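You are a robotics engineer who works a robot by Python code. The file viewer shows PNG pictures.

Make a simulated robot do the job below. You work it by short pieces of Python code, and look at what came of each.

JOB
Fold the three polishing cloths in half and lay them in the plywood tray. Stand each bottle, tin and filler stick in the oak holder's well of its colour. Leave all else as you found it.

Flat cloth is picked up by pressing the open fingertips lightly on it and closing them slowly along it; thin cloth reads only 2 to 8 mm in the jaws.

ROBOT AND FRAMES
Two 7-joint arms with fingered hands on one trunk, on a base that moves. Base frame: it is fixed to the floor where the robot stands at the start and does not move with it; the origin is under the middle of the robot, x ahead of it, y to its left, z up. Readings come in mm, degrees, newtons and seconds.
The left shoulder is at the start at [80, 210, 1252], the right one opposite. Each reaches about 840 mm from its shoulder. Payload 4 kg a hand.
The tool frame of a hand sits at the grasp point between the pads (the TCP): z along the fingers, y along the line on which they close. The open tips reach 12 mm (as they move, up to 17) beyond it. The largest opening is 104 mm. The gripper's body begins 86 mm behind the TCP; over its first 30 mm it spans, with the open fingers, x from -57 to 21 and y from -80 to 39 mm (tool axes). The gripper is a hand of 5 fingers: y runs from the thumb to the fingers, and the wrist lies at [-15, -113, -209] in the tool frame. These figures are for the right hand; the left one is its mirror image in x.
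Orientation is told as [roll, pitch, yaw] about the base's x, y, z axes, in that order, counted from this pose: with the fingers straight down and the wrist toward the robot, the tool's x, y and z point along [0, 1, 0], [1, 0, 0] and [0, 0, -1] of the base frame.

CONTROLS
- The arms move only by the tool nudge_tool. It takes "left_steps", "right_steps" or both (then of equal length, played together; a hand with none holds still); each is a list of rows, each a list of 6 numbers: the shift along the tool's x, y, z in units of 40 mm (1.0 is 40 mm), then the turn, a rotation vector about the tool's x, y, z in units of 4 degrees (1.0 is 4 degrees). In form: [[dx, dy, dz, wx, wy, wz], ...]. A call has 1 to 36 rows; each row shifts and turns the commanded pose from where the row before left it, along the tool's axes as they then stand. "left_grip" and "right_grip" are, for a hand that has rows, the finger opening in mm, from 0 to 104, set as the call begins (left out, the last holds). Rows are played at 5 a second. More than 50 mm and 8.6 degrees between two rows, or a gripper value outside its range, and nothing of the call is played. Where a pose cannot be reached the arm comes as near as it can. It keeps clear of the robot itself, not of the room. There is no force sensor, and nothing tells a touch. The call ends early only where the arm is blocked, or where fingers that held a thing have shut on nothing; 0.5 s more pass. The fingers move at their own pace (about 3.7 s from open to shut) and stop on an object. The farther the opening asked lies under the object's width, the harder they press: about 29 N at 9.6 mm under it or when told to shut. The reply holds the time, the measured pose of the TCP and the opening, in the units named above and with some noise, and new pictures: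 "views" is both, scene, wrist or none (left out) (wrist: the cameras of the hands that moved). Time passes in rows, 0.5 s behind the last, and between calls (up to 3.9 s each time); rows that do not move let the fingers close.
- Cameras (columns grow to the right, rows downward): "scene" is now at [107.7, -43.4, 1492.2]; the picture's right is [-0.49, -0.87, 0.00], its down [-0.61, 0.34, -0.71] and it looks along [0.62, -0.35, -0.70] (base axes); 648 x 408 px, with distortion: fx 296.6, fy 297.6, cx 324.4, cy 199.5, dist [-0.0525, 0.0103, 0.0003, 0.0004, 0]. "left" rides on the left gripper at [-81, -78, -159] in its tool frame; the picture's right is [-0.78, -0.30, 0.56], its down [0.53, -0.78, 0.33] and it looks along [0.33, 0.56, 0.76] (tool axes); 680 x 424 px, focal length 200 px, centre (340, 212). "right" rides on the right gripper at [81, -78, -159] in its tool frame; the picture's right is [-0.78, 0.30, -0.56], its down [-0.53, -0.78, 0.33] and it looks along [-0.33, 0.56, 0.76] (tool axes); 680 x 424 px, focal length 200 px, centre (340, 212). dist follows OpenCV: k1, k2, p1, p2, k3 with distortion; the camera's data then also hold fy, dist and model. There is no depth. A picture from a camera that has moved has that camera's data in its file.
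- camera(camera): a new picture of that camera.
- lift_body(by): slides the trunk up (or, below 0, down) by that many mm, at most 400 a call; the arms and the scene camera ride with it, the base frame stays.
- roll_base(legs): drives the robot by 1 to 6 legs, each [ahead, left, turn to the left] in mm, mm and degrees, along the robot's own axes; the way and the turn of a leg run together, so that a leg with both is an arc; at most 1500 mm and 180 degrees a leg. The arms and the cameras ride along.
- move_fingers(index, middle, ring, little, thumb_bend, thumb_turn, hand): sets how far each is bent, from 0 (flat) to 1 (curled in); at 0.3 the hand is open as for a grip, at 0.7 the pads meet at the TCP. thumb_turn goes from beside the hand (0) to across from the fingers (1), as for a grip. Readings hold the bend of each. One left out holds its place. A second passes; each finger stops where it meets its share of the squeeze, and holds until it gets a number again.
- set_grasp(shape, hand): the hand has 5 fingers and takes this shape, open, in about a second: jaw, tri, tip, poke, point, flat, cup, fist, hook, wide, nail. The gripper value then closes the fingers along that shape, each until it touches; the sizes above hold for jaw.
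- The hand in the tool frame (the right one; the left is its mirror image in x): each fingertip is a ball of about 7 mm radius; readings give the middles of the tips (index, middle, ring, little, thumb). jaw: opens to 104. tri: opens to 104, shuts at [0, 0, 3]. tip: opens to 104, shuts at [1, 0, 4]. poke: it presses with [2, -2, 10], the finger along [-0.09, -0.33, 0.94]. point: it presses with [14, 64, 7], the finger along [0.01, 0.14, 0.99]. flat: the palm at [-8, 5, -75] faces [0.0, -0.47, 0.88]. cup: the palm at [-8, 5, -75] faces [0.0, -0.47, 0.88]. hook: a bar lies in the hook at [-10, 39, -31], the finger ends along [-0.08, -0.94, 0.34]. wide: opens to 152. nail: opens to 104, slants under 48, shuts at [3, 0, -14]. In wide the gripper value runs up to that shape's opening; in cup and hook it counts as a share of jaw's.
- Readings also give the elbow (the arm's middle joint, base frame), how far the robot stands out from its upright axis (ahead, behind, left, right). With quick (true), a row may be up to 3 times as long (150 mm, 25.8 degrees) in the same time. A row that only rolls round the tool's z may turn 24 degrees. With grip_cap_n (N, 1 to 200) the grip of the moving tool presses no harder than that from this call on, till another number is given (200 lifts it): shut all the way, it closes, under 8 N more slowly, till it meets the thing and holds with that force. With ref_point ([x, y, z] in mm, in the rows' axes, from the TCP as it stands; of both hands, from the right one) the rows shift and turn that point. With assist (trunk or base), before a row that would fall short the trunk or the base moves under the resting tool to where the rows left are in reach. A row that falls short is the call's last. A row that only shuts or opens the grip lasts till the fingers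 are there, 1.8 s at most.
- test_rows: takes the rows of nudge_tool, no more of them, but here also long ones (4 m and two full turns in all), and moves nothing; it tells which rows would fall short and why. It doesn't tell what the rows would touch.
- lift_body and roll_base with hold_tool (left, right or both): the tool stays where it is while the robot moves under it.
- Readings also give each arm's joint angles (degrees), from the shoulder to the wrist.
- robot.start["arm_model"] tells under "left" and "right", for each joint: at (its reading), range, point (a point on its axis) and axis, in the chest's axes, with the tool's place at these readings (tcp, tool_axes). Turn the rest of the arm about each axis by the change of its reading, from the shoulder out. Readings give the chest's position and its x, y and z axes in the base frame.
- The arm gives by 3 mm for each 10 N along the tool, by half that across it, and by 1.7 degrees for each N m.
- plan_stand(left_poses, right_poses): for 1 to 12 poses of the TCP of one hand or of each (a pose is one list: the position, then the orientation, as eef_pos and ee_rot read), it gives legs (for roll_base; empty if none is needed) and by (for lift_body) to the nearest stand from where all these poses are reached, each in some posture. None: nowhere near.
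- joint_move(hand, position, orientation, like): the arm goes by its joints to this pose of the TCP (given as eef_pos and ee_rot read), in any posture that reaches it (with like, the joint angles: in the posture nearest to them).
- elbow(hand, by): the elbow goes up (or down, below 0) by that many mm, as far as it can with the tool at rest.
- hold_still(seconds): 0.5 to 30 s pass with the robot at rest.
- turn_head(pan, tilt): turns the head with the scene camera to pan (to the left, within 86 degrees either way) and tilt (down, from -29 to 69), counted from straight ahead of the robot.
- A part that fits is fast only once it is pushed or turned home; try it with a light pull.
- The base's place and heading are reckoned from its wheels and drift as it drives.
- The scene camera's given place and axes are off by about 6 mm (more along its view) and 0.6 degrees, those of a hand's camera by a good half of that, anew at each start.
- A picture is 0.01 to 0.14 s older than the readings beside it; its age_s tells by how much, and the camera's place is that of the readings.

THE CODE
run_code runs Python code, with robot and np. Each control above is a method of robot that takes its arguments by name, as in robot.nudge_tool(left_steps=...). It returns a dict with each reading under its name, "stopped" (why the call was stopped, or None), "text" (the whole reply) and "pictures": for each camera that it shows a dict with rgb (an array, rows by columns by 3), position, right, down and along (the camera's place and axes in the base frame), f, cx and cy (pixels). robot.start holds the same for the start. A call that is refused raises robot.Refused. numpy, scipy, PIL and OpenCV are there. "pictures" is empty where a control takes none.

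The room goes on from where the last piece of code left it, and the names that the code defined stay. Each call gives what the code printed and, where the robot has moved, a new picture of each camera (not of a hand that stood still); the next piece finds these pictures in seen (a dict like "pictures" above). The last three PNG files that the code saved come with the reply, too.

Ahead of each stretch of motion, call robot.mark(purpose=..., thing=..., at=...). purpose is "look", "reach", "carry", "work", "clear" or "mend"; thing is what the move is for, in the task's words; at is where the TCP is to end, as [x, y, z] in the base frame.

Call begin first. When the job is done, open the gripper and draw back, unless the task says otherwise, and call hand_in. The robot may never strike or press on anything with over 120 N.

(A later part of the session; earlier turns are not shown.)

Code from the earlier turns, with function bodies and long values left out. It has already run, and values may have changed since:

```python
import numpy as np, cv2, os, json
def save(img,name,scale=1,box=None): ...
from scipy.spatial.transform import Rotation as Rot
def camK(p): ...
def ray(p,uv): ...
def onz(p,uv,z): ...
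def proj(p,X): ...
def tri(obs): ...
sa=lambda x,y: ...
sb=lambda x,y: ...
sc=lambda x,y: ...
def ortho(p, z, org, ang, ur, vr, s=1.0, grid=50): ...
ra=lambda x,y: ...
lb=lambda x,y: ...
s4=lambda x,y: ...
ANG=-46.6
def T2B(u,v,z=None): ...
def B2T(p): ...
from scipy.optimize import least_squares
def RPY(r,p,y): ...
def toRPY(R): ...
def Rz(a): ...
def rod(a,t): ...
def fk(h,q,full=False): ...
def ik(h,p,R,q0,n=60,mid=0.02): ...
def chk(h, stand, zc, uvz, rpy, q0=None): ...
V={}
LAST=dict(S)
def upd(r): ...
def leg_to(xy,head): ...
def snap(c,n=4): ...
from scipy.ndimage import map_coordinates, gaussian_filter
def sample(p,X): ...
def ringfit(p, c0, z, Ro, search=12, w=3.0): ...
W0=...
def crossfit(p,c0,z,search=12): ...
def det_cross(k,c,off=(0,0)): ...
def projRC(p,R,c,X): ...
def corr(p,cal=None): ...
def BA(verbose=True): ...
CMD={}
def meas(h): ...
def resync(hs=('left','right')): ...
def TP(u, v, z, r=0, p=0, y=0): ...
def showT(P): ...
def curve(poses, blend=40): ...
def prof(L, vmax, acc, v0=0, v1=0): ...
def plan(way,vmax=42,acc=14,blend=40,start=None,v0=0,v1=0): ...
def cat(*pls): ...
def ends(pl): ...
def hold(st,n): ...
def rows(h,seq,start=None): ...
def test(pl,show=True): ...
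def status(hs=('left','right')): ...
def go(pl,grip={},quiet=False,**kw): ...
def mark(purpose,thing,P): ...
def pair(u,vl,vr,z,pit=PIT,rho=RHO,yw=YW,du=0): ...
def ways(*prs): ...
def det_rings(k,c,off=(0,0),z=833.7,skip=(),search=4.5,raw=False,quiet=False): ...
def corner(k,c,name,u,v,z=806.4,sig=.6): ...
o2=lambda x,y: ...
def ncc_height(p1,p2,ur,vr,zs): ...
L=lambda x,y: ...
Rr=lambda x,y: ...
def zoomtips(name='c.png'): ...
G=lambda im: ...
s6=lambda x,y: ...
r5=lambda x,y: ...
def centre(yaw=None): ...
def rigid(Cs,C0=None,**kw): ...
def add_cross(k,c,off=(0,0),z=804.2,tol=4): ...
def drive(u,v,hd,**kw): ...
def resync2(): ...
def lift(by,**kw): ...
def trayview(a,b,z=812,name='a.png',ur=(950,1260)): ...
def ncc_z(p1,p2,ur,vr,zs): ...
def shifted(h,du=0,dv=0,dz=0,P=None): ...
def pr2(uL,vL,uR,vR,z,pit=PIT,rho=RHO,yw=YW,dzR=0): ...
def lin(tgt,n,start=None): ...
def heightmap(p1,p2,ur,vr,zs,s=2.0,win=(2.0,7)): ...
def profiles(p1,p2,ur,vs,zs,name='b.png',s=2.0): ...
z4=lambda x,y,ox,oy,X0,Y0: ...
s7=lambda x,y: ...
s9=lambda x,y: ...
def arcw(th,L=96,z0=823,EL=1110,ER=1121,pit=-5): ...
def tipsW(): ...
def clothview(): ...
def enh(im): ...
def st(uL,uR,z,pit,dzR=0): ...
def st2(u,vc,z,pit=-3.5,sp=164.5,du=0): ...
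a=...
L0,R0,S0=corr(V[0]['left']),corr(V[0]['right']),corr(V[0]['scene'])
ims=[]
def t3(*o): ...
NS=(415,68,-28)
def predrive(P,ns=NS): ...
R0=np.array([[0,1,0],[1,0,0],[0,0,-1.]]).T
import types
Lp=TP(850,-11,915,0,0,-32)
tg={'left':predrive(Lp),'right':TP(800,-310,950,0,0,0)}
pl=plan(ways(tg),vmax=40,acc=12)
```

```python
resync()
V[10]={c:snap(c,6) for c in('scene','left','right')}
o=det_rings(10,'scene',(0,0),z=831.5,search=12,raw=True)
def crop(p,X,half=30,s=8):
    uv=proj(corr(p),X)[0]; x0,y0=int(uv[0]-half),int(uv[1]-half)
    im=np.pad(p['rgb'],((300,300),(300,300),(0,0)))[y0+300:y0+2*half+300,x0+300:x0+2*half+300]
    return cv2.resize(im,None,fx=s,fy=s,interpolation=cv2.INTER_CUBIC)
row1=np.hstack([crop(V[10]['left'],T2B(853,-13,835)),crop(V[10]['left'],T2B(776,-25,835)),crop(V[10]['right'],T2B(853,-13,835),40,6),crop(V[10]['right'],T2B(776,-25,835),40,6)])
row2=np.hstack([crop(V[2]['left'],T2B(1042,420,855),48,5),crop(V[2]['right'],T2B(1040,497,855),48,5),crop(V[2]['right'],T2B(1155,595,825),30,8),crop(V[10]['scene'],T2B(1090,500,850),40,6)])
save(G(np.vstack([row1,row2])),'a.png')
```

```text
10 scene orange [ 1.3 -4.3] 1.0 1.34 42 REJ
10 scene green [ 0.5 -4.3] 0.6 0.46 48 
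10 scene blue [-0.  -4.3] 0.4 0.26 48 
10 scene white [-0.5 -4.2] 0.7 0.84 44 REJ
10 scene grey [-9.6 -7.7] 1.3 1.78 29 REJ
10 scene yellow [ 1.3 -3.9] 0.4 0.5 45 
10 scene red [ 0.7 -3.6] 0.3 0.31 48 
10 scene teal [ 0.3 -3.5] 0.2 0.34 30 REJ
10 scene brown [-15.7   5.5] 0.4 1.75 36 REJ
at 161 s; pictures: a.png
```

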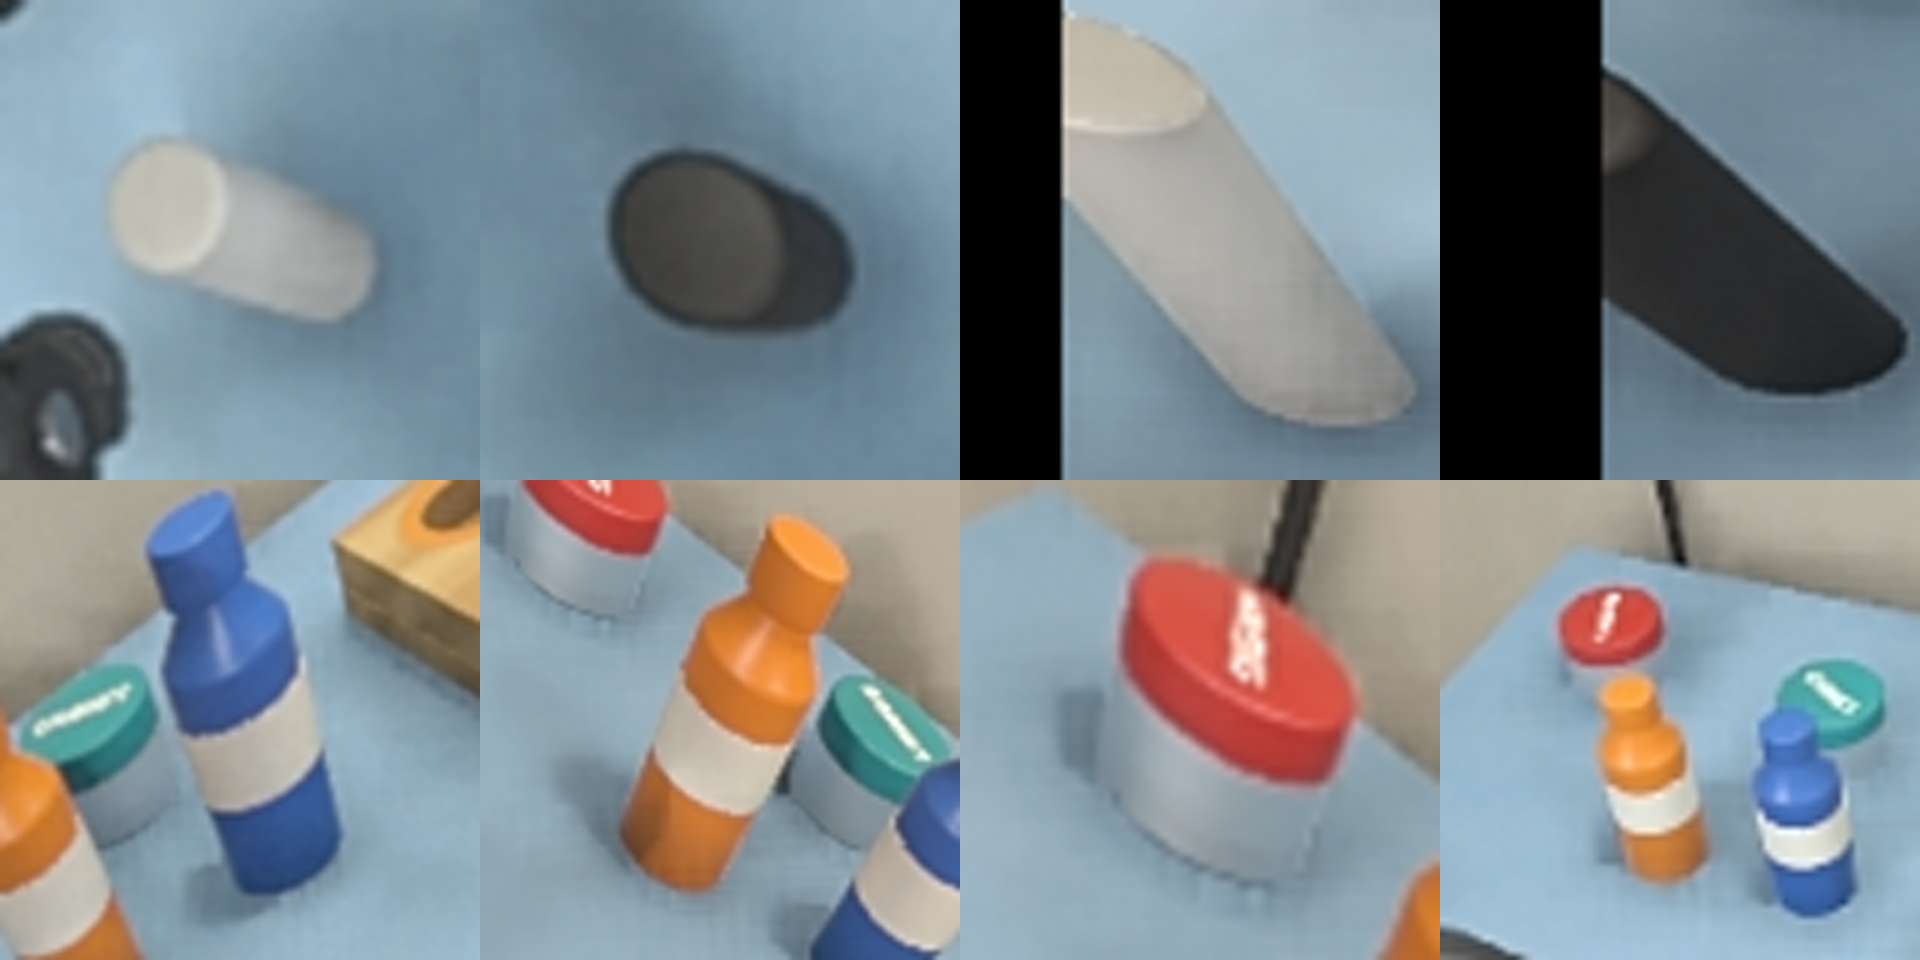

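```python
from scipy.ndimage import gaussian_filter1d, distance_transform_edt
def shape(kind,d):
    if kind=='stick': return [(d['r'],0,d['r'],d['h'])]
    if kind=='tin': return [(d['r'],0,d['r'],d['h']-d['hl']),(d['rl'],d['h']-d['hl'],d['rl'],d['h'])]
    if kind=='bottle': return [(d['r'],0,d['r'],d['hs']),(d['r'],d['hs'],d['rn'],d['h']-d['hc']),(d['rc'],d['h']-d['hc'],d['rc'],d['h'])]
def axes_of(d):
    a=T2B(np.tan(np.radians(d.get('tu',0))),np.tan(np.radians(d.get('tv',0))),1); a=a/np.linalg.norm(a)
    e1=np.cross([0,1,0],a); e1/=np.linalg.norm(e1); return e1,np.cross(a,e1),a
def samples(p,kind,d):
    C=T2B(d['u'],d['v'],d['z']); e1,e2,ax=axes_of(d); c=np.array(p['position'])-C; c=np.array([c@e1,c@e2,c@ax])
    th=np.linspace(0,2*np.pi,40,endpoint=False); P=[];T=[];seg=[]; F=np.array([e1,e2,ax])
    for k,(r0,z0,r1,z1) in enumerate(shape(kind,d)):
        for r,z in((r0,z0),(r1,z1)):
            P.append(np.c_[r*np.cos(th),r*np.sin(th),0*th+z]); T.append(np.c_[-np.sin(th),np.cos(th),0*th]); seg+=[k]*40
        s=(r1-r0)/(z1-z0); q=np.clip((r0+s*(c[2]-z0))/np.hypot(*c[:2]),-1,1); t=np.linspace(.06,.94,14)
        for sg in(1,-1):
            a=np.arctan2(c[1],c[0])+sg*np.arccos(q); r=r0+(r1-r0)*t
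            P.append(np.c_[r*np.cos(a),r*np.sin(a),z0+(z1-z0)*t]); T.append(np.tile([s*np.cos(a),s*np.sin(a),1],(14,1))); seg+=[k]*14
    return C+np.vstack(P)@F,np.vstack(T)@F,np.array(seg)
def outline(p,kind,d):
    P,T,seg=samples(p,kind,d); uv=proj(p,P); t=proj(p,P+.2*T)-uv; t/=np.linalg.norm(t,axis=1)[:,None]+1e-9; n=np.c_[t[:,1],-t[:,0]]
    hulls=[cv2.convexHull(uv[seg==k].astype(np.float32)) for k in range(seg.max()+1)]
    ins=lambda q:max(cv2.pointPolygonTest(h,(float(q[0]),float(q[1])),True) for h in hulls)
    keep=np.zeros(len(uv),bool)
    for i in range(len(uv)):
        if ins(uv[i])<.08:
            a,b=ins(uv[i]+n[i]),ins(uv[i]-n[i]); keep[i]=min(a,b)<-.8
            if b<a: n[i]*=-1
    return uv,n,keep,P
def edges(p,uv,n,sr):
    s=np.arange(-sr-2,sr+2.01,.25); Q=uv[:,None]+s[None,:,None]*n[:,None]; im=p['rgb'].astype(np.float32)
    I=np.stack([map_coordinates(im[...,k],[Q[...,1],Q[...,0]],order=3,mode='constant',cval=0) for k in range(3)],-1)
    I=I@np.array([[.58,1.4,.8],[.58,0,-1.6],[.58,-1.4,.8]])
    g=np.linalg.norm(gaussian_filter1d(I,2.5,axis=1,order=1),axis=-1)*4
    w=g*np.exp(-.5*(s/sr)**2); w[:,abs(s)>sr]=0; w[:,1:-1]*=(g[:,1:-1]>=g[:,:-2])&(g[:,1:-1]>=g[:,2:]); j=np.clip(w.argmax(1),1,len(s)-2); i=np.arange(len(j))
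    den=g[i,j-1]-2*g[i,j]+g[i,j+1]; off=s[j]+.25*np.clip(.5*(g[i,j-1]-g[i,j+1])/np.where(den<0,den,-1),-1,1)
    H,W=im.shape[:2]; ok=(Q[...,0].min(1)>0)&(Q[...,0].max(1)<W-1)&(Q[...,1].min(1)>0)&(Q[...,1].max(1)<H-1)&(w.max(1)>3)
    return off,ok
def fitobj(ps,kind,d,free,srs=(6,4,2.5,2,1.5),sel=None,prior=None,quiet=False):
    d=dict(d); ps=[corr(p) for p in ps]; d0=dict(d)
    for sr in srs:
        M=[]
        for k,p in enumerate(ps):
            uv,n,keep,P=outline(p,kind,d)
            if sel: keep&=sel(k,p,uv,P,d)
            idx=np.where(keep)[0]; off,ok=edges(p,uv[idx],n[idx],sr); idx=idx[ok]; M.append((idx,uv[idx]+off[ok,None]*n[idx],n[idx]))
        def f(x):
            e=dict(d); e.update(zip(free,x))
            r=[((proj(p,samples(p,kind,e)[0][idx])-q)*n).sum(1) for p,(idx,q,n) in zip(ps,M) if len(idx)]
            return np.concatenate(r+[[(e[k]-d0[k])/s for k,s in (prior or {}).items()]])
        R=least_squares(f,[d[k] for k in free],loss='cauchy',f_scale=max(.3,sr/6)); d.update(zip(free,map(float,R.x)))
    sd=np.sqrt(np.diag(np.linalg.pinv(R.jac.T@R.jac)))*.5
    if not quiet: print({k:'%.1f±%.1f'%(d[k],s) for k,s in zip(free,sd)},'n',[len(m[0]) for m in M],'med res %.2f'%np.median(abs(R.fun)))
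    return d
def overlay(p,kind,d,size=470,pad=10,extra=(),gam=True):
    p=corr(p); uv,n,keep,P=outline(p,kind,d); al=np.vstack([uv]+[proj(p,e) for e in extra]); c=(al.min(0)+al.max(0))/2; half=(al.max(0)-al.min(0)).max()/2+pad; s=size/2/half
    Mx=np.array([[s,0,size/2-s*c[0]],[0,s,size/2-s*c[1]]]); im=cv2.warpAffine(G(p['rgb']) if gam else p['rgb'],Mx,(size,size),flags=cv2.INTER_CUBIC)
    for q in uv[keep]: cv2.circle(im,tuple(int(round(x)) for x in Mx@[*q,1]),1,(255,0,255),-1)
    for e in extra:
        for q in proj(p,e): cv2.circle(im,tuple(int(round(x)) for x in Mx@[*q,1]),1,(0,255,0),-1)
    return im
def sheet(ims,name='a.png',nc=4):
    ims=list(ims)
    while len(ims)%nc and len(ims)>nc: ims.append(0*ims[0])
    save(np.vstack([np.hstack(ims[i:i+nc]) for i in range(0,len(ims),nc)]),name)
ZB=801.0
OB={}
ims=[]
for n,(u,v) in(('white',(853,-17)),('black',(776,-29))):
    ps=[V[10][c] for c in('left','right','scene')]
    d=fitobj(ps,'stick',dict(u=u,v=v,z=ZB,r=9,h=62),['u','v']); d=fitobj(ps,'stick',d,['u','v','z','r','h'],srs=(3,2,1.5)); OB[n]=d
    ims+=[overlay(p,'stick',d) for p in ps]
for n,(u,v) in(('grey',(818,308)),('brown',(897,327))):
    ps=[V[10]['scene']]; d=fitobj(ps,'stick',dict(OB['white'],u=u,v=v),['u','v'],srs=(4,2.5,2,1.5)); OB[n]=d; ims.append(overlay(ps[0],'stick',d))
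sheet(ims)
```

```text
{'u': '854.8±0.2', 'v': '-15.1±0.1'} n [71, 46, 70] med res 0.36
{'u': '854.0±0.3', 'v': '-14.6±0.1', 'z': '806.2±0.4', 'r': '9.9±0.1', 'h': '56.0±0.6'} n [71, 52, 66] med res 0.19
{'u': '775.8±0.1', 'v': '-26.2±0.1'} n [68, 36, 72] med res 0.20
{'u': '775.6±0.1', 'v': '-25.4±0.1', 'z': '801.7±0.6', 'r': '9.8±0.1', 'h': '59.2±0.8'} n [72, 42, 72] med res 0.09
{'u': '817.7±0.4', 'v': '309.8±0.3'} n [73] med res 0.11
{'u': '897.7±0.5', 'v': '328.4±0.3'} n [72] med res 0.11
at 161 s; pictures: a.png
```

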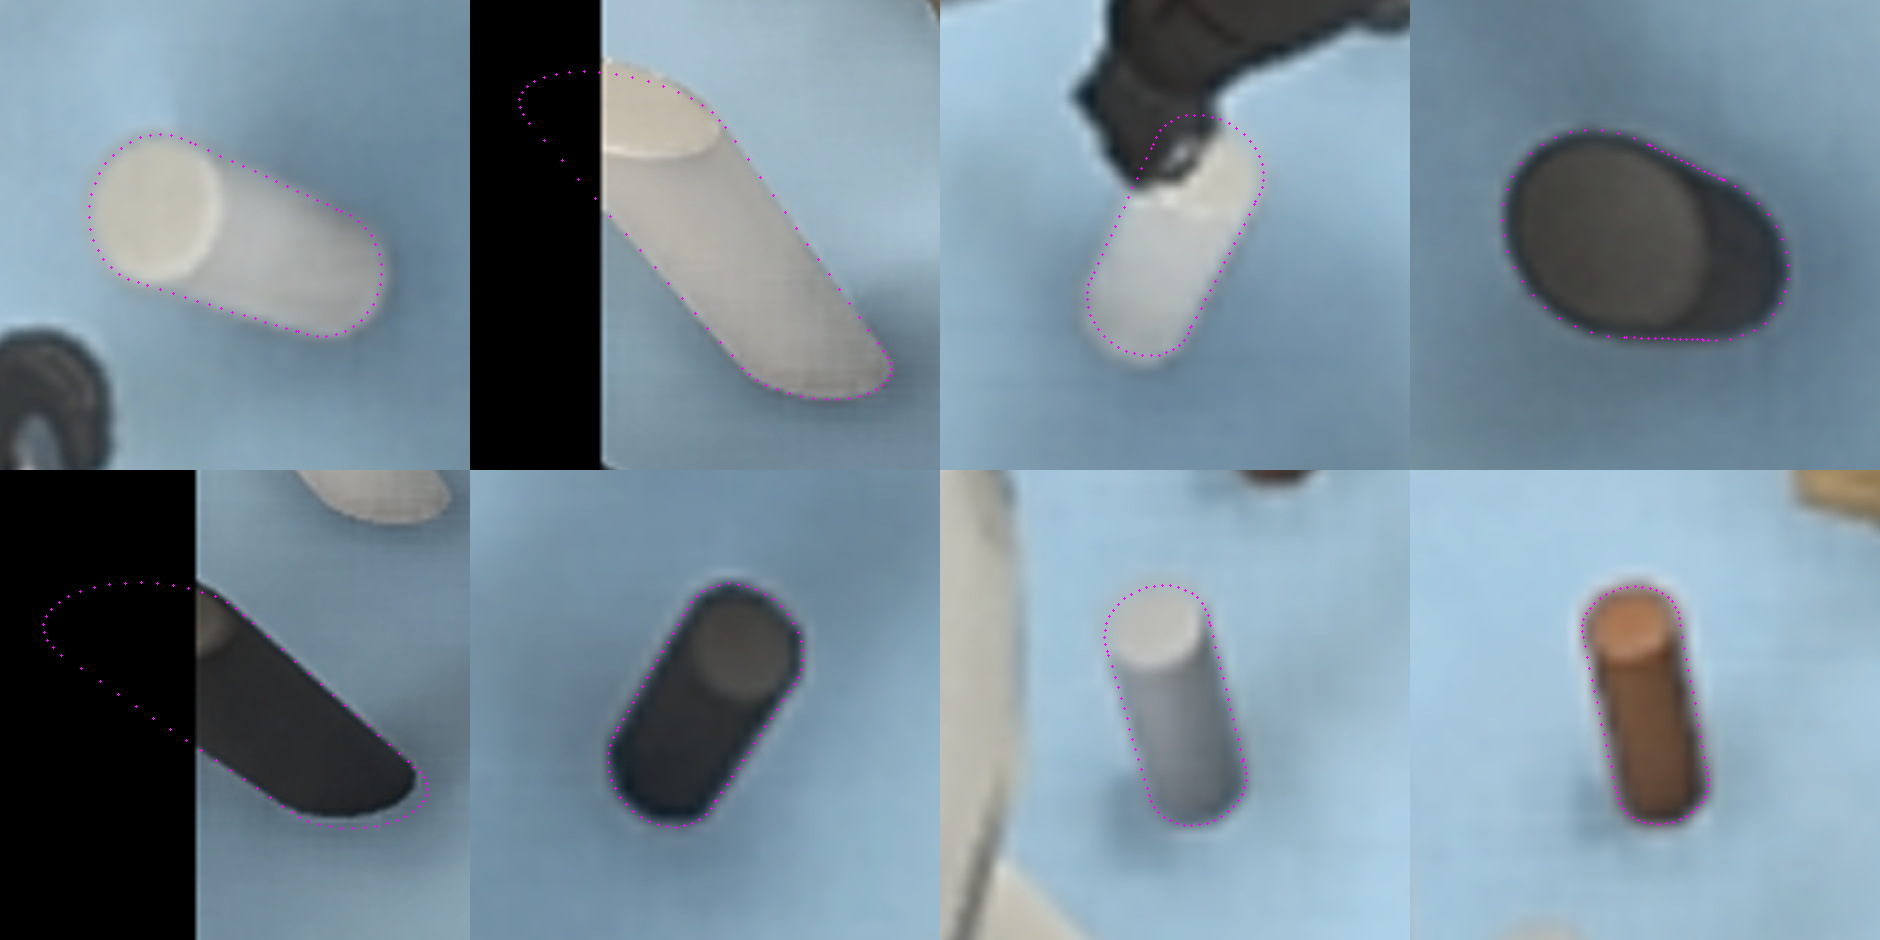

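```python
ims=[]
BT=dict(z=801.5,r=18.5,hs=76,rn=9,h=107,hc=16,rc=11.5)
ps=[V[2]['left'],V[2]['right'],V[2]['scene'],V[1]['left']]
S1={}
for n,(u,v) in(('blue',(1042,420)),('orange',(1040,497))):
    d=fitobj(ps,'bottle',dict(BT,u=u,v=v),['u','v']); d=fitobj(ps,'bottle',d,['u','v','z','r','hs','h','hc','rc'],srs=(3,2,1.5,1.5)); S1[n]=d
    ims+=[overlay(p,'bottle',d) for p in ps[:2]]
TN=dict(z=801.5,r=24.5,rl=25.5,h=40,hl=12)
for n,(u,v) in(('red',(1155,595)),('teal',(1135,447))):
    d=fitobj(ps,'tin',dict(TN,u=u,v=v),['u','v']); d=fitobj(ps,'tin',d,['u','v','r','rl','h','hl'],srs=(3,2,1.5,1.5)); S1[n]=d
    ims+=[overlay(p,'tin',d) for p in ps[:2]]
sheet(ims)
x=ortho(corr(V[1]['left']),831.5,(0,0),ANG,(990,1160),(0,345),5,10); y=ortho(corr(a),831.5,(0,0),ANG,(990,1160),(0,345),5,10)
save(G(np.vstack([x,y])),'b.png')
```

```text
{'u': '1045.5±0.2', 'v': '418.4±0.1'} n [141, 141, 138, 139] med res 0.36
{'u': '1045.0±0.2', 'v': '418.3±0.1', 'z': '805.6±0.3', 'r': '19.4±0.1', 'hs': '72.0±0.5', 'h': '102.9±0.3', 'hc': '16.1±0.6', 'rc': '12.1±0.1'} n [139, 142, 132, 140] med res 0.16
{'u': '1043.1±0.2', 'v': '497.7±0.1'} n [139, 138, 141, 143] med res 0.31
{'u': '1041.9±0.2', 'v': '497.1±0.1', 'z': '806.1±0.3', 'r': '19.4±0.1', 'hs': '71.9±0.5', 'h': '102.9±0.4', 'hc': '16.2±0.6', 'rc': '12.0±0.1'} n [138, 139, 142, 141] med res 0.15
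{'u': '1164.9±0.4', 'v': '596.1±0.2'} n [99, 77, 95, 85] med res 0.52
{'u': '1161.9±0.4', 'v': '593.9±0.2', 'r': '26.0±0.3', 'rl': '26.9±0.1', 'h': '41.2±0.3', 'hl': '11.7±1.6'} n [99, 101, 88, 85] med res 0.22
{'u': '1134.1±0.5', 'v': '446.6±0.2'} n [93, 46, 60, 73] med res 0.59
{'u': '1134.9±0.4', 'v': '445.6±0.2', 'r': '23.5±0.2', 'rl': '24.6±0.2', 'h': '40.6±0.6', 'hl': '11.6±1.9'} n [88, 43, 63, 76] med res 0.38
at 161 s; pictures: a.png, b.png
```

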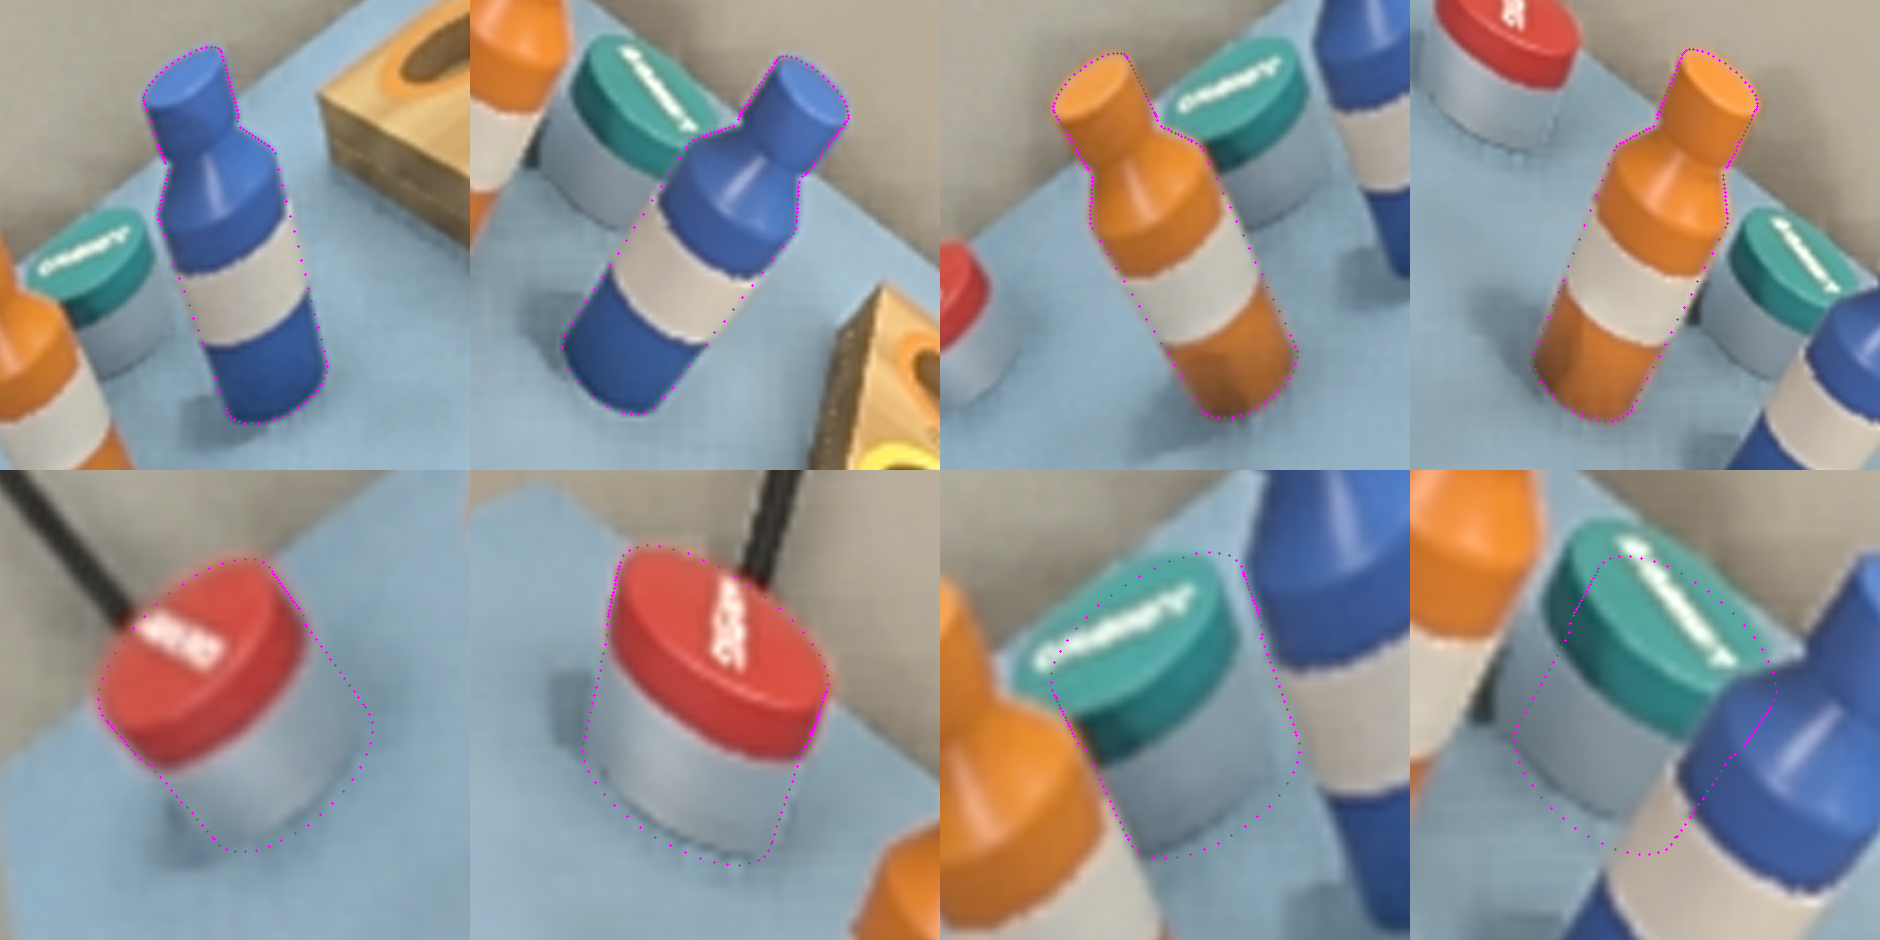

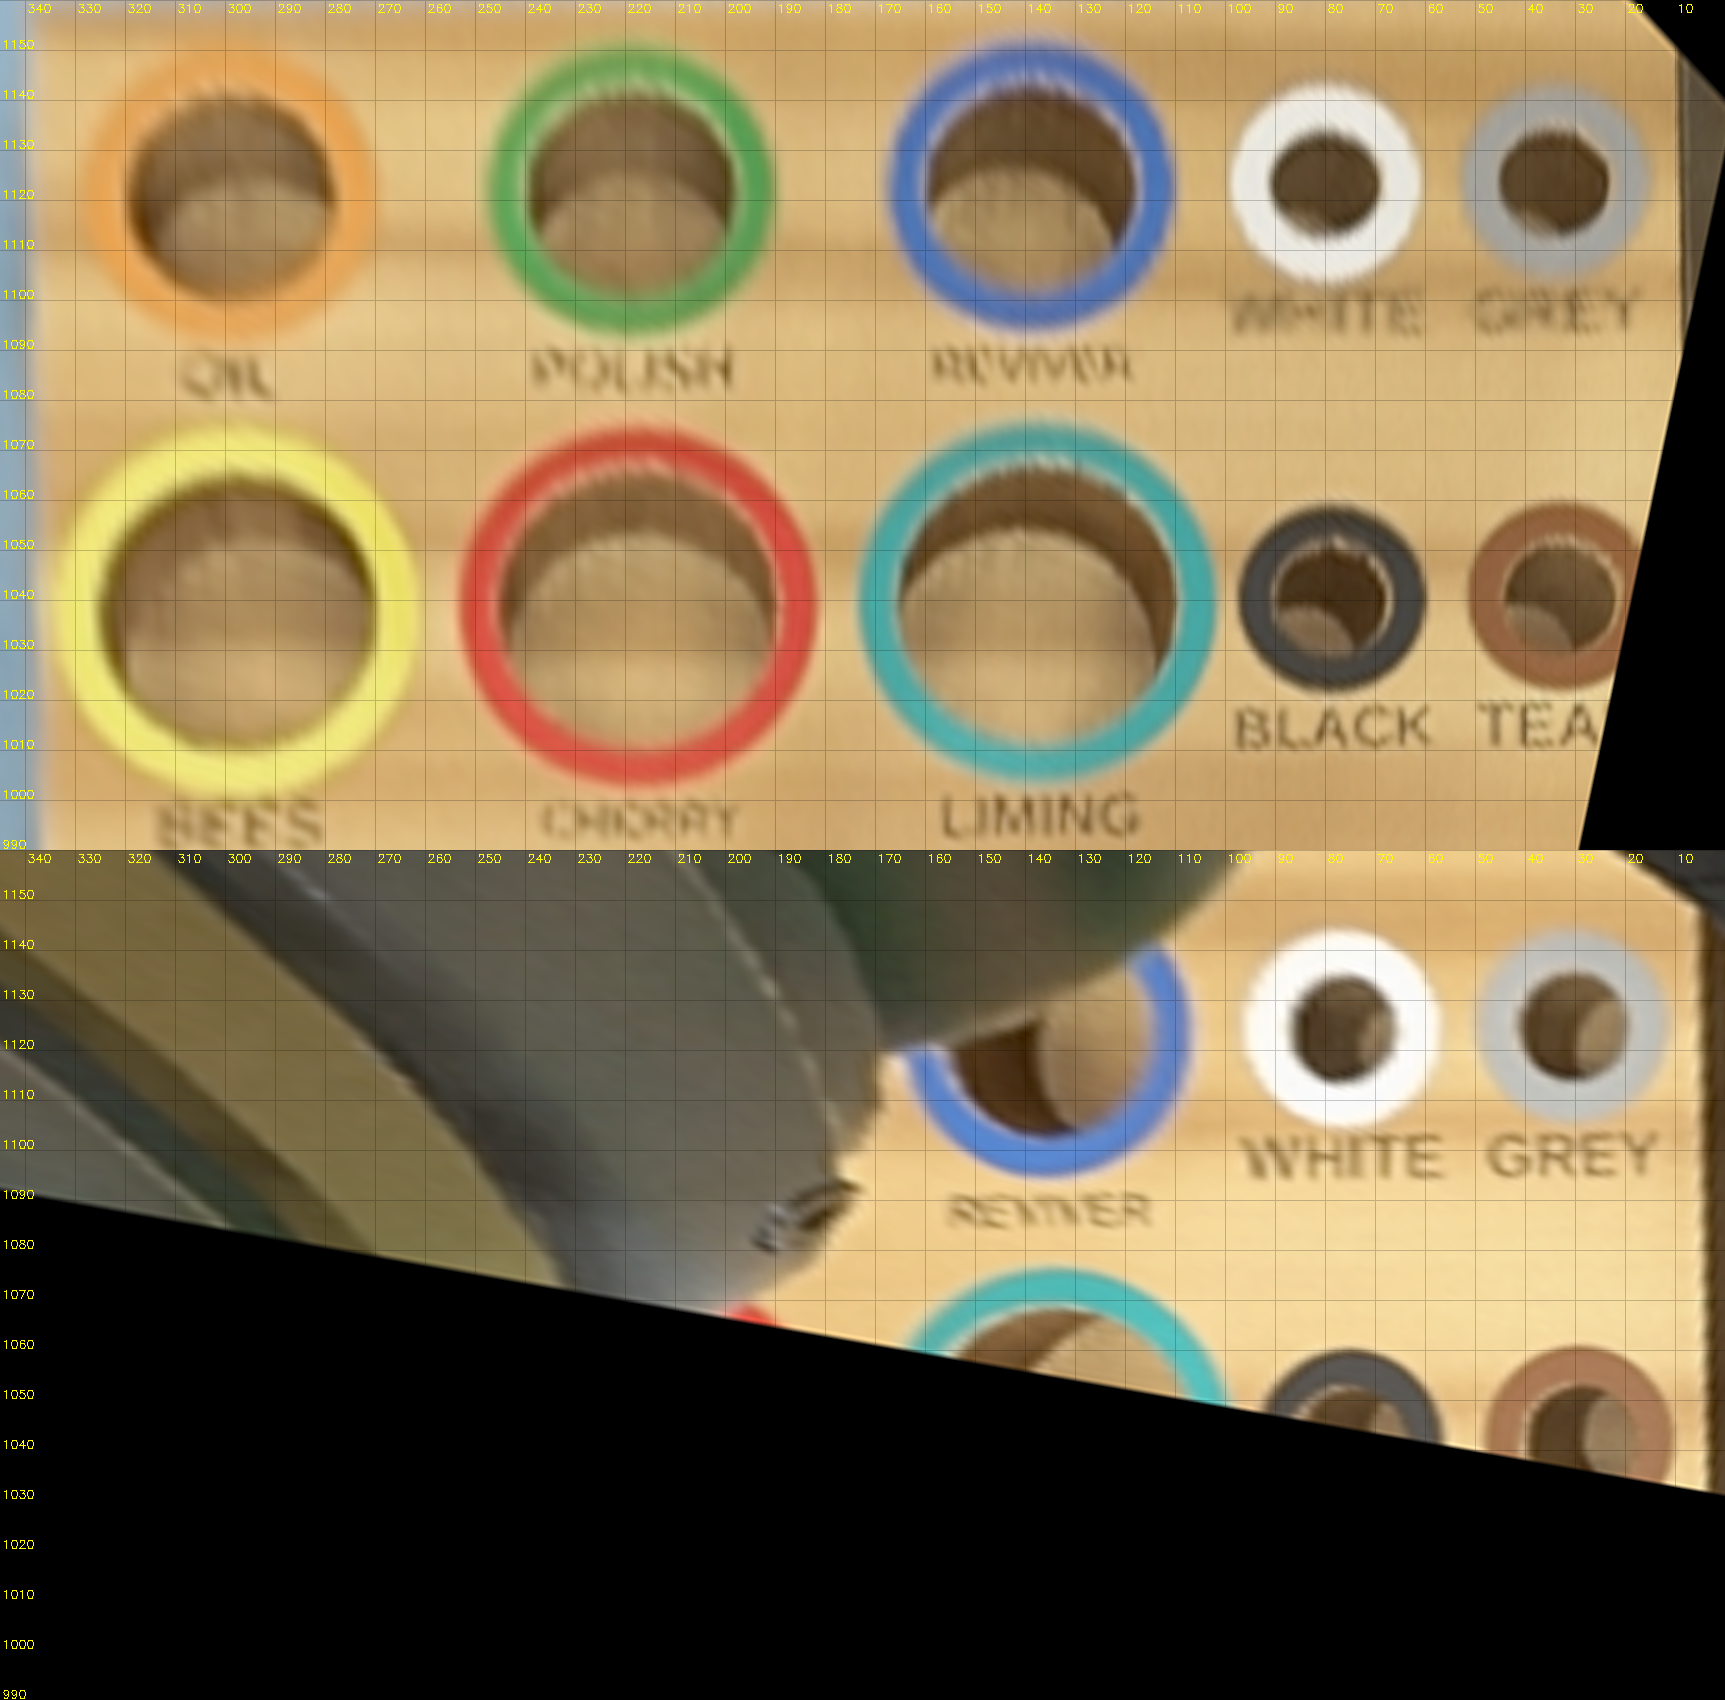

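```python
cam=B2T(np.array(corr(V[1]['left'])['position'])); print('cam',cam)
for far,seen_ in((1143.5,1126.5),(1067,1054.5)): print('depth',(cam[2]-831.5)*((far-cam[0])/(seen_-cam[0])-1))
ZB=801.5; ZH=831.5
STK=dict(z=ZB,r=9.8,h=60)
WL={}
for n,(u,v,R) in W0.items(): WL[n]=[u+0.3+(v-170)*0.0072,v-3.95-(u-1080)*0.0072,R]
print({n:np.round(w[:2],1).tolist() for n,w in WL.items()})
for n in OB:
    ps=[V[10]['left'],V[10]['scene']] if n in('white','black') else [V[10]['scene']]
    OB[n]=fitobj(ps,'stick',dict(STK,u=OB[n]['u'],v=OB[n]['v']),['u','v'],srs=(2.5,2,1.5))
L='left'
def goL(poses,grip=None,vmax=40,acc=12,blend=40,tail=0,**kw):
    pl=plan({L:poses},vmax=vmax,acc=acc,blend=blend)
    if tail: pl=cat(pl,hold(ends(pl),tail))
    assert test(pl,show=False), test(pl)
    return go(pl,{L:grip} if grip is not None else {},**kw)
def grab(w,cap,n=1):
    return go(hold({L:CMD[L]},n),{L:w},grip_cap_n=cap)
d=OB['white']; g=TP(d['u'],d['v'],853.5,0,0,-30)
mark('reach','white filler stick',g)
goL([TP(d['u'],d['v'],885,0,0,-30),g],vmax=22,acc=9,blend=20)
p0=snap(L,4); d=fitobj([p0],'stick',d,['u','v'],srs=(2.5,2,1.5)); 
sheet([overlay(p0,'stick',d,size=700,pad=25)])
```

```text
cam [ 778.5  204.  1145.8]
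depth 15.35159664244528
depth 14.232683171782865
{'orange': [1121.9, 294.8], 'green': [1122.5, 214.7], 'blue': [1122.8, 134.7], 'white': [1122.7, 75.8], 'grey': [1122.8, 29.8], 'yellow': [1038.5, 294.1], 'red': [1038.9, 214.0], 'teal': [1039.3, 134.0], 'black': [1039.8, 75.1], 'brown': [1040.4, 29.2]}
{'u': '854.8±0.2', 'v': '-14.5±0.1'} n [72, 65] med res 0.16
{'u': '775.5±0.1', 'v': '-25.4±0.1'} n [72, 72] med res 0.09
{'u': '819.1±0.3', 'v': '310.9±0.3'} n [73] med res 0.11
{'u': '899.3±0.4', 'v': '329.5±0.4'} n [72] med res 0.11
left at [854.7 -14.1 853.6   0.1   0.  -30.3] err [-0.1  0.4  0.1] [ 0.1 -0.1 -0.3] w 37.4 q [4.1, 4.2, -18.5, 119.8, -6.4, -87.4, 10.8]
   tips [[-7.5, 25.3, 3.7], [8.4, 25.0, 3.1], [24.6, -6.9, -54.2], [37.0, -7.0, -61.2], [0.1, -26.4, 3.2]] bend [0.56, 0.57, 0.95, 0.96, 0.55, 1.0] elbow [590.2 220.9 880. ]
t 162.6 chest [ 416.4   67.9 1180.6] stopped None
{'u': '854.9±0.2', 'v': '-14.3±0.1'} n [70] med res 0.18
at 163 s; pictures: scene, left, a.png
```

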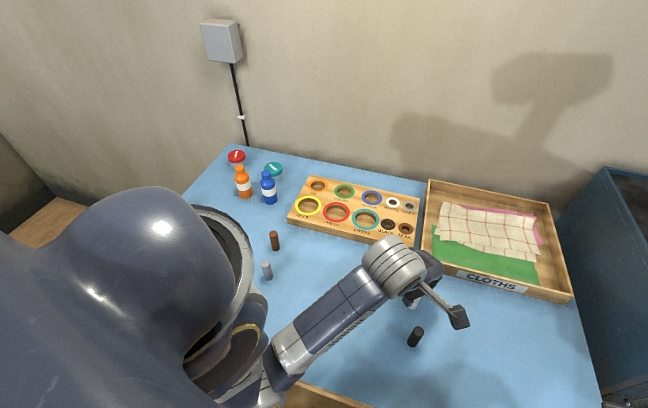

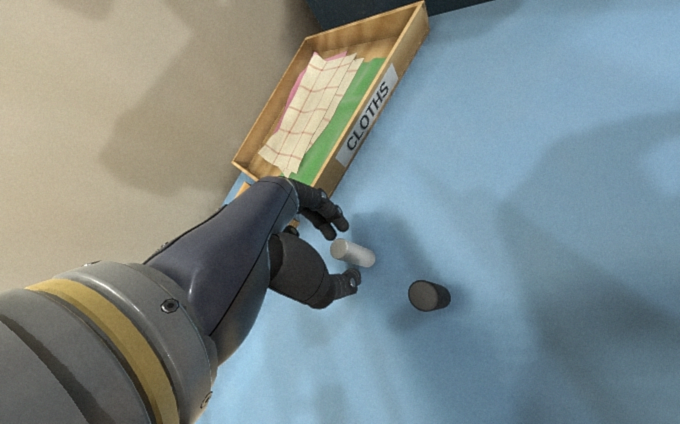

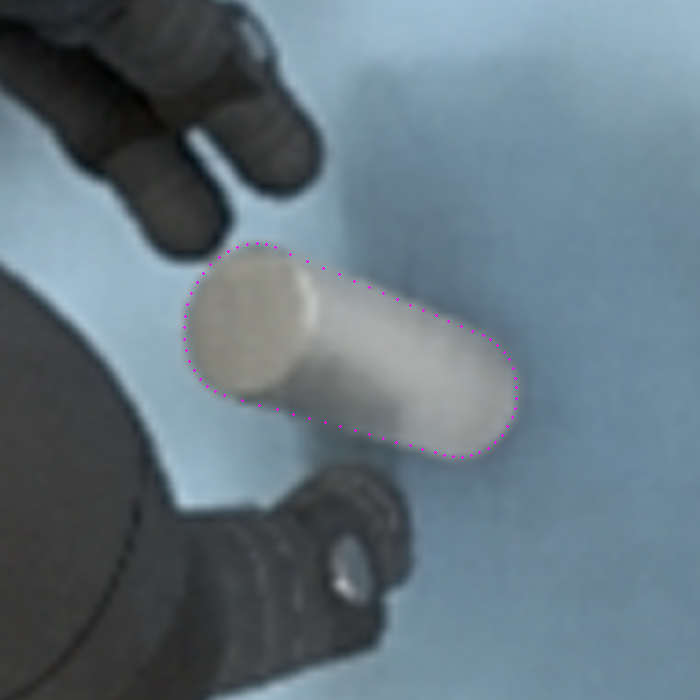

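```python
OB['white']=d
grab(12,10,5); tipsW()
p1=snap(L,4)
def nodark(thr=75):
    def sel(k,p,uv,P,d):
        g=p['rgb'].astype(float).mean(2); m=distance_transform_edt(~(g<thr)); return m[np.clip(uv[:,1].round().astype(int),0,g.shape[0]-1),np.clip(uv[:,0].round().astype(int),0,g.shape[1]-1)]>2.5
    return sel
d1=fitobj([p1],'stick',dict(d,tu=0,tv=0),['u','v','tu','tv'],srs=(3,2,1.5),sel=nodark())
sheet([overlay(p1,'stick',d,size=700,pad=25),overlay(p1,'stick',d1,size=700,pad=25)])
```

```text
left at [854.5 -14.2 853.8   0.1   0.  -30.3] err [-0.3  0.3  0.3] [ 0.1 -0.1 -0.3] w 17.0 q [4.1, 4.2, -18.5, 119.8, -6.4, -87.5, 10.9]
   tips [[-7.8, 13.6, 3.4], [8.2, 12.3, 3.0], [24.7, -5.9, -63.8], [36.3, -5.6, -70.3], [-0.6, -13.5, 2.1]] bend [0.65, 0.67, 1.0, 1.0, 0.63, 1.0] elbow [590.2 220.9 880. ]
t 164.6 chest [ 416.4   67.9 1180.6] stopped None
left [[862.3, -27.8, 850.4], [869.2, -13.3, 850.8], [861.8, 10.0, 917.6], [867.9, 19.9, 924.2], [842.5, -7.9, 851.7]] [28.1 27.3 71. ]
right [[689.2, -272.4, 946.1], [681.7, -287.7, 945.9], [673.4, -301.2, 949.2], [667.7, -316.2, 962.5], [650.7, -258.2, 946.0]] [41.1 42.9 48.7]
{'u': '855.5±0.3', 'v': '-12.6±0.3', 'tu': '0.4±1.0', 'tv': '-1.8±0.4'} n [37] med res 0.17
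at 165 s; pictures: scene, left, a.png
```

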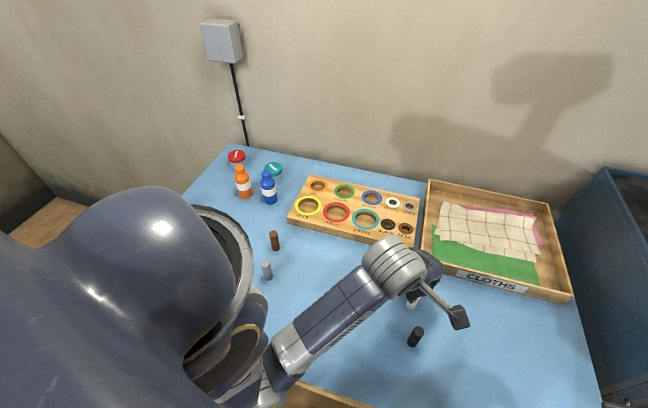

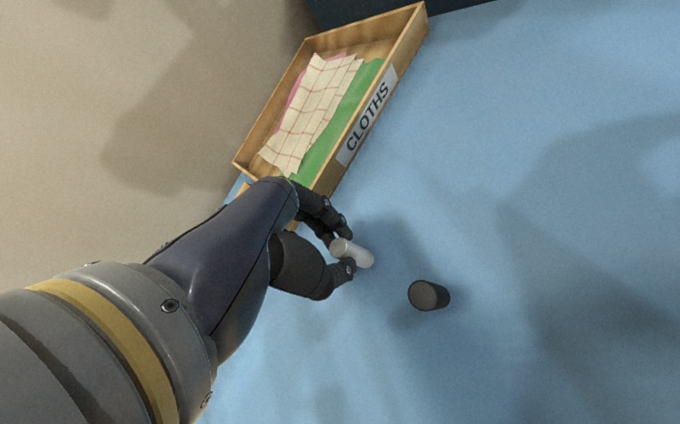

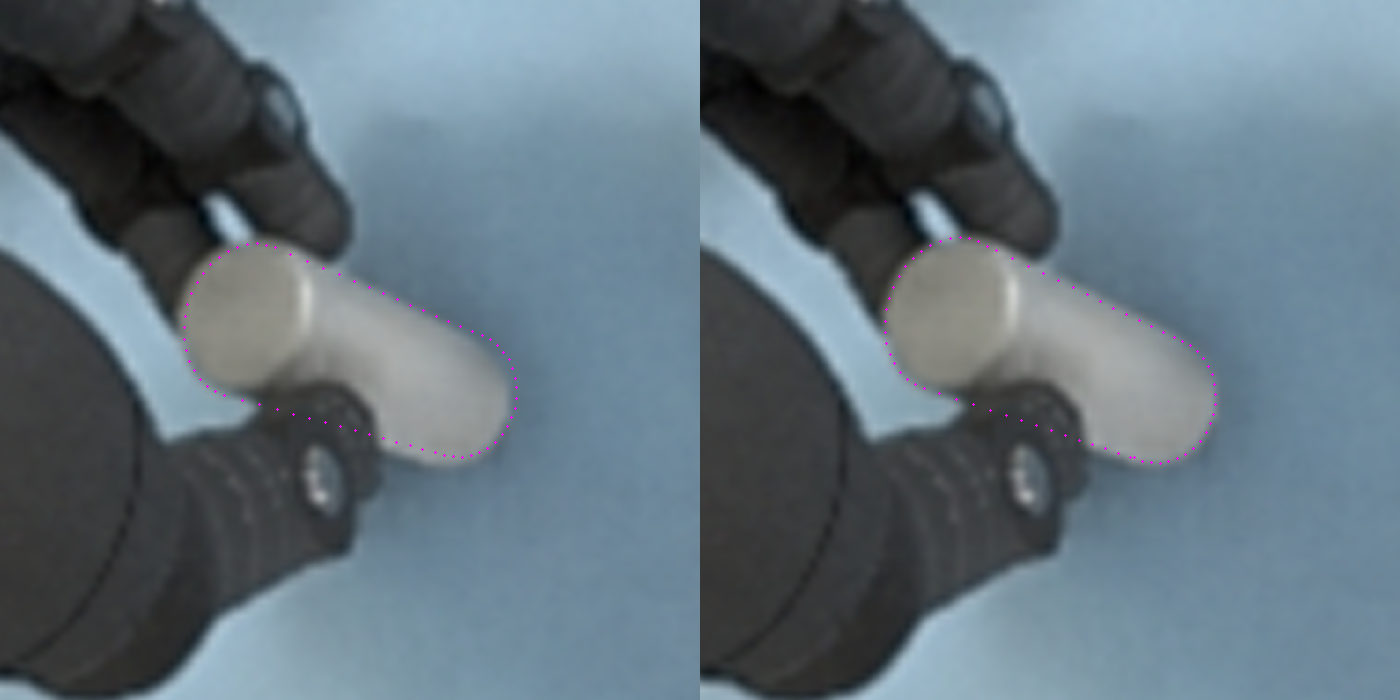

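```python
HELD={}
def sethold(kind,d):
    p_,R_=meas(L); HELD.update(kind=kind,d=dict(d),C=R_.T@(T2B(d['u'],d['v'],d['z'])-p_),ax=R_.T@axes_of(d)[2]); print('in hand C',HELD['C'],'ax',np.degrees(HELD['ax'][:2]))
def heldnow():
    p_,R_=meas(L); C=B2T(p_+R_@HELD['C']); a=B2T(R_@HELD['ax']); return dict(HELD['d'],u=C[0],v=C[1],z=C[2],tu=np.degrees(np.arctan2(a[0],a[2])),tv=np.degrees(np.arctan2(a[1],a[2])))
def putpose(u,v,z,yaw,comp=False):
    R_=TP(0,0,0,0,0,yaw)[1]; a=R_@HELD['ax']; w=np.cross(a,[0,0,1.]); R_=Rot.from_rotvec(w/max(np.linalg.norm(w),1e-9)*np.arcsin(np.linalg.norm(w))).as_matrix()@R_
    p_=T2B(u,v,z)-R_@HELD['C']
    if comp: m=meas(L); p_=p_-(m[0]-CMD[L][0]); R_=CMD[L][1]@m[1].T@R_
    return p_,R_
def circ(u,v,z,R,n=60):
    th=np.linspace(0,2*np.pi,n,endpoint=False); return np.array([T2B(u+R*np.cos(t),v+R*np.sin(t),z) for t in th])
def objmask(p,kind,d):
    P,T,seg=samples(p,kind,d); uv=proj(p,P); m=np.zeros(p['rgb'].shape[:2],np.uint8)
    for k in range(seg.max()+1): cv2.fillConvexPoly(m,cv2.convexHull(uv[seg==k].round().astype(np.int32)),1)
    return m>0
def fitring(p,n,masks=(),z=None,srs=(3,2,1.5),quiet=False,freeR=True,c0=None):
    p=corr(p); u,v,R=WL[n]; z=z or ZH
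    if c0 is not None: u,v=c0
    m=np.zeros(p['rgb'].shape[:2],bool)
    for k in masks: m|=k
    dist=distance_transform_edt(~m) if m.any() else np.full(m.shape,99.)
    x=np.array([u,v,R])
    for sr in srs:
        uv=proj(p,circ(x[0],x[1],z,x[2])); t=np.roll(uv,-1,0)-np.roll(uv,1,0); t/=np.linalg.norm(t,axis=1)[:,None]; nn=np.c_[t[:,1],-t[:,0]]
        off,ok=edges(p,uv,nn,sr); ok&=dist[np.clip(uv[:,1].round().astype(int),0,m.shape[0]-1),np.clip(uv[:,0].round().astype(int),0,m.shape[1]-1)]>2.5
        if ok.sum()<12: print(n,'too few'); return None
        q=uv+off[:,None]*nn
        r=least_squares(lambda x:np.r_[((proj(p,circ(x[0],x[1],z,x[2]))-q)*nn).sum(1)[ok],(x[2]-R-.15)*(2 if freeR else 30)],x,loss='cauchy',f_scale=.3); x=r.x
    if not quiet: print('ring',n,x[:2].round(1),'d',(x-[*WL[n]]).round(1),'n',ok.sum(),'res %.2f'%np.median(abs(r.fun)))
    return x
# pixels of the left camera that the hand itself covers (palm and wrist), plus the fingers by their readings
def handmask(p):
    p=corr(p); m=np.zeros(p['rgb'].shape[:2],np.uint8)
    cv2.fillPoly(m,[np.array([[0,285],[60,268],[140,258],[215,205],[258,175],[290,175],[300,215],[325,255],[330,305],[270,300],[222,365],[215,424],[0,424]],np.int32)],1)
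    p_,R_=meas(L); T=np.array(LAST['left_fingertips'])
    for t,base in((T[0],(300,190)),(T[1],(290,195)),(T[4],(315,285))):
        q=proj(p,p_+R_@t)[0]; cv2.line(m,tuple(int(x) for x in q.round()),base,1,20)
    return m>0
ps=snap('scene',6)
for n in WL: 
    x=fitring(ps,n,srs=(2,1.5,1))
sethold('stick',d1)
w=WL['white']; hov=putpose(w[0],w[1],ZH+6,-17)
mark('carry','white filler stick',putpose(w[0],w[1],ZH-15,-17))
goL([shifted(L,0,0,58),putpose(w[0]-8,w[1]-3,ZH+32,-17),hov],vmax=38,acc=10,blend=[45,28])
def lineup(n,sel=None,free=('u','v','tu','tv'),nb=(),prior=dict(tu=1.5,tv=1.5,z=1.)):
    p=snap(L,5); kind=HELD['kind']; dp=heldnow(); hm=handmask(p)
    dist=distance_transform_edt(~hm)
    s0=lambda k,p,uv,P,d:(dist[np.clip(uv[:,1].round().astype(int),0,423),np.clip(uv[:,0].round().astype(int),0,679)]>1)&(sel(k,p,uv,P,d) if sel else True)
    d=fitobj([p],kind,dp,list(free),srs=(3,2,1.5),sel=s0,prior={k:v for k,v in prior.items() if k in free})
    print('pred',{k:round(dp[k],1) for k in('u','v','z','tu','tv')})
    om=objmask(corr(p),kind,d); x=fitring(p,n,[hm,om])
    for k in nb: fitring(p,k,[hm,om])
    Rh={'stick':11.2,'bottle':20.9,'tin':27.9}[kind]
    sheet([overlay(p,kind,d,size=900,pad=8,extra=[circ(x[0],x[1],ZH,x[2]),circ(x[0],x[1],ZH,Rh)]),overlay(p,kind,dp,size=900,pad=8,extra=[circ(*WL[n][:2],ZH,WL[n][2])])])
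    print('offset well-object',np.round(x[:2]-[d['u'],d['v']],1)); return p,d,x
p2,d2,x2=lineup('white',nb=('grey','black','brown'))
```

```text
ring orange [1121.1  294.7] d [-0.8 -0.   1.4] n 46 res 0.14
ring green [1122.   214.7] d [-0.5 -0.   0.5] n 60 res 0.05
ring blue [1122.6  134.8] d [-0.2  0.1  0.6] n 60 res 0.05
ring white [1122.7   75.9] d [-0.   0.   0.9] n 60 res 0.08
ring grey [1123.1   30.2] d [0.3 0.4 0.4] n 60 res 0.12
ring yellow [1038.3  294. ] d [-0.2 -0.1  0.6] n 57 res 0.08
ring red [1039.3  213.9] d [ 0.4 -0.1  0.4] n 60 res 0.04
ring teal [1039.7  134.1] d [0.4 0.1 0.6] n 60 res 0.05
ring black [1040.2   75. ] d [ 0.4 -0.1  0.1] n 60 res 0.03
ring brown [1040.7   29.2] d [0.3 0.  0.3] n 60 res 0.07
in hand C [ 1.8  0.1 52.3] ax [-1.2  1.2]
left at [1121.2   74.6  890.8   -1.    -1.3  -17.1] err [-0.1 -0.9  1. ] [ 0.2 -0.1 -0.1] w 16.7 q [19.1, 40.7, -4.0, 77.3, 6.1, -79.6, -2.8]
   tips [[-7.8, 13.6, 3.4], [8.2, 12.3, 3.0], [25.6, -4.3, -64.8], [37.2, -5.8, -69.5], [-0.6, -13.5, 2.1]] bend [0.65, 0.67, 1.0, 1.0, 0.64, 1.0] elbow [763.6 189.  940. ]
t 168.3 chest [ 417.4   67.9 1180.6] stopped None
{'u': '1122.6±0.3', 'v': '75.3±0.2', 'tu': '-0.2±0.6', 'tv': '0.2±0.4'} n [39] med res 0.15
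pred {'u': np.float64(1122.7), 'v': np.float64(75.1), 'z': np.float64(838.5), 'tu': np.float64(-0.1), 'tv': np.float64(-0.2)}
ring white [1124.1   75.2] d [ 1.4 -0.6  0.6] n 41 res 0.07
ring grey [1124.6   29.3] d [ 1.8 -0.5  0.6] n 60 res 0.06
ring black [1041.1   74.3] d [ 1.3 -0.8  0.4] n 60 res 0.05
ring brown [1041.6   28.5] d [ 1.2 -0.7  0.5] n 60 res 0.04
offset well-object [ 1.5 -0.1]
at 168 s; pictures: scene, left, a.png
```

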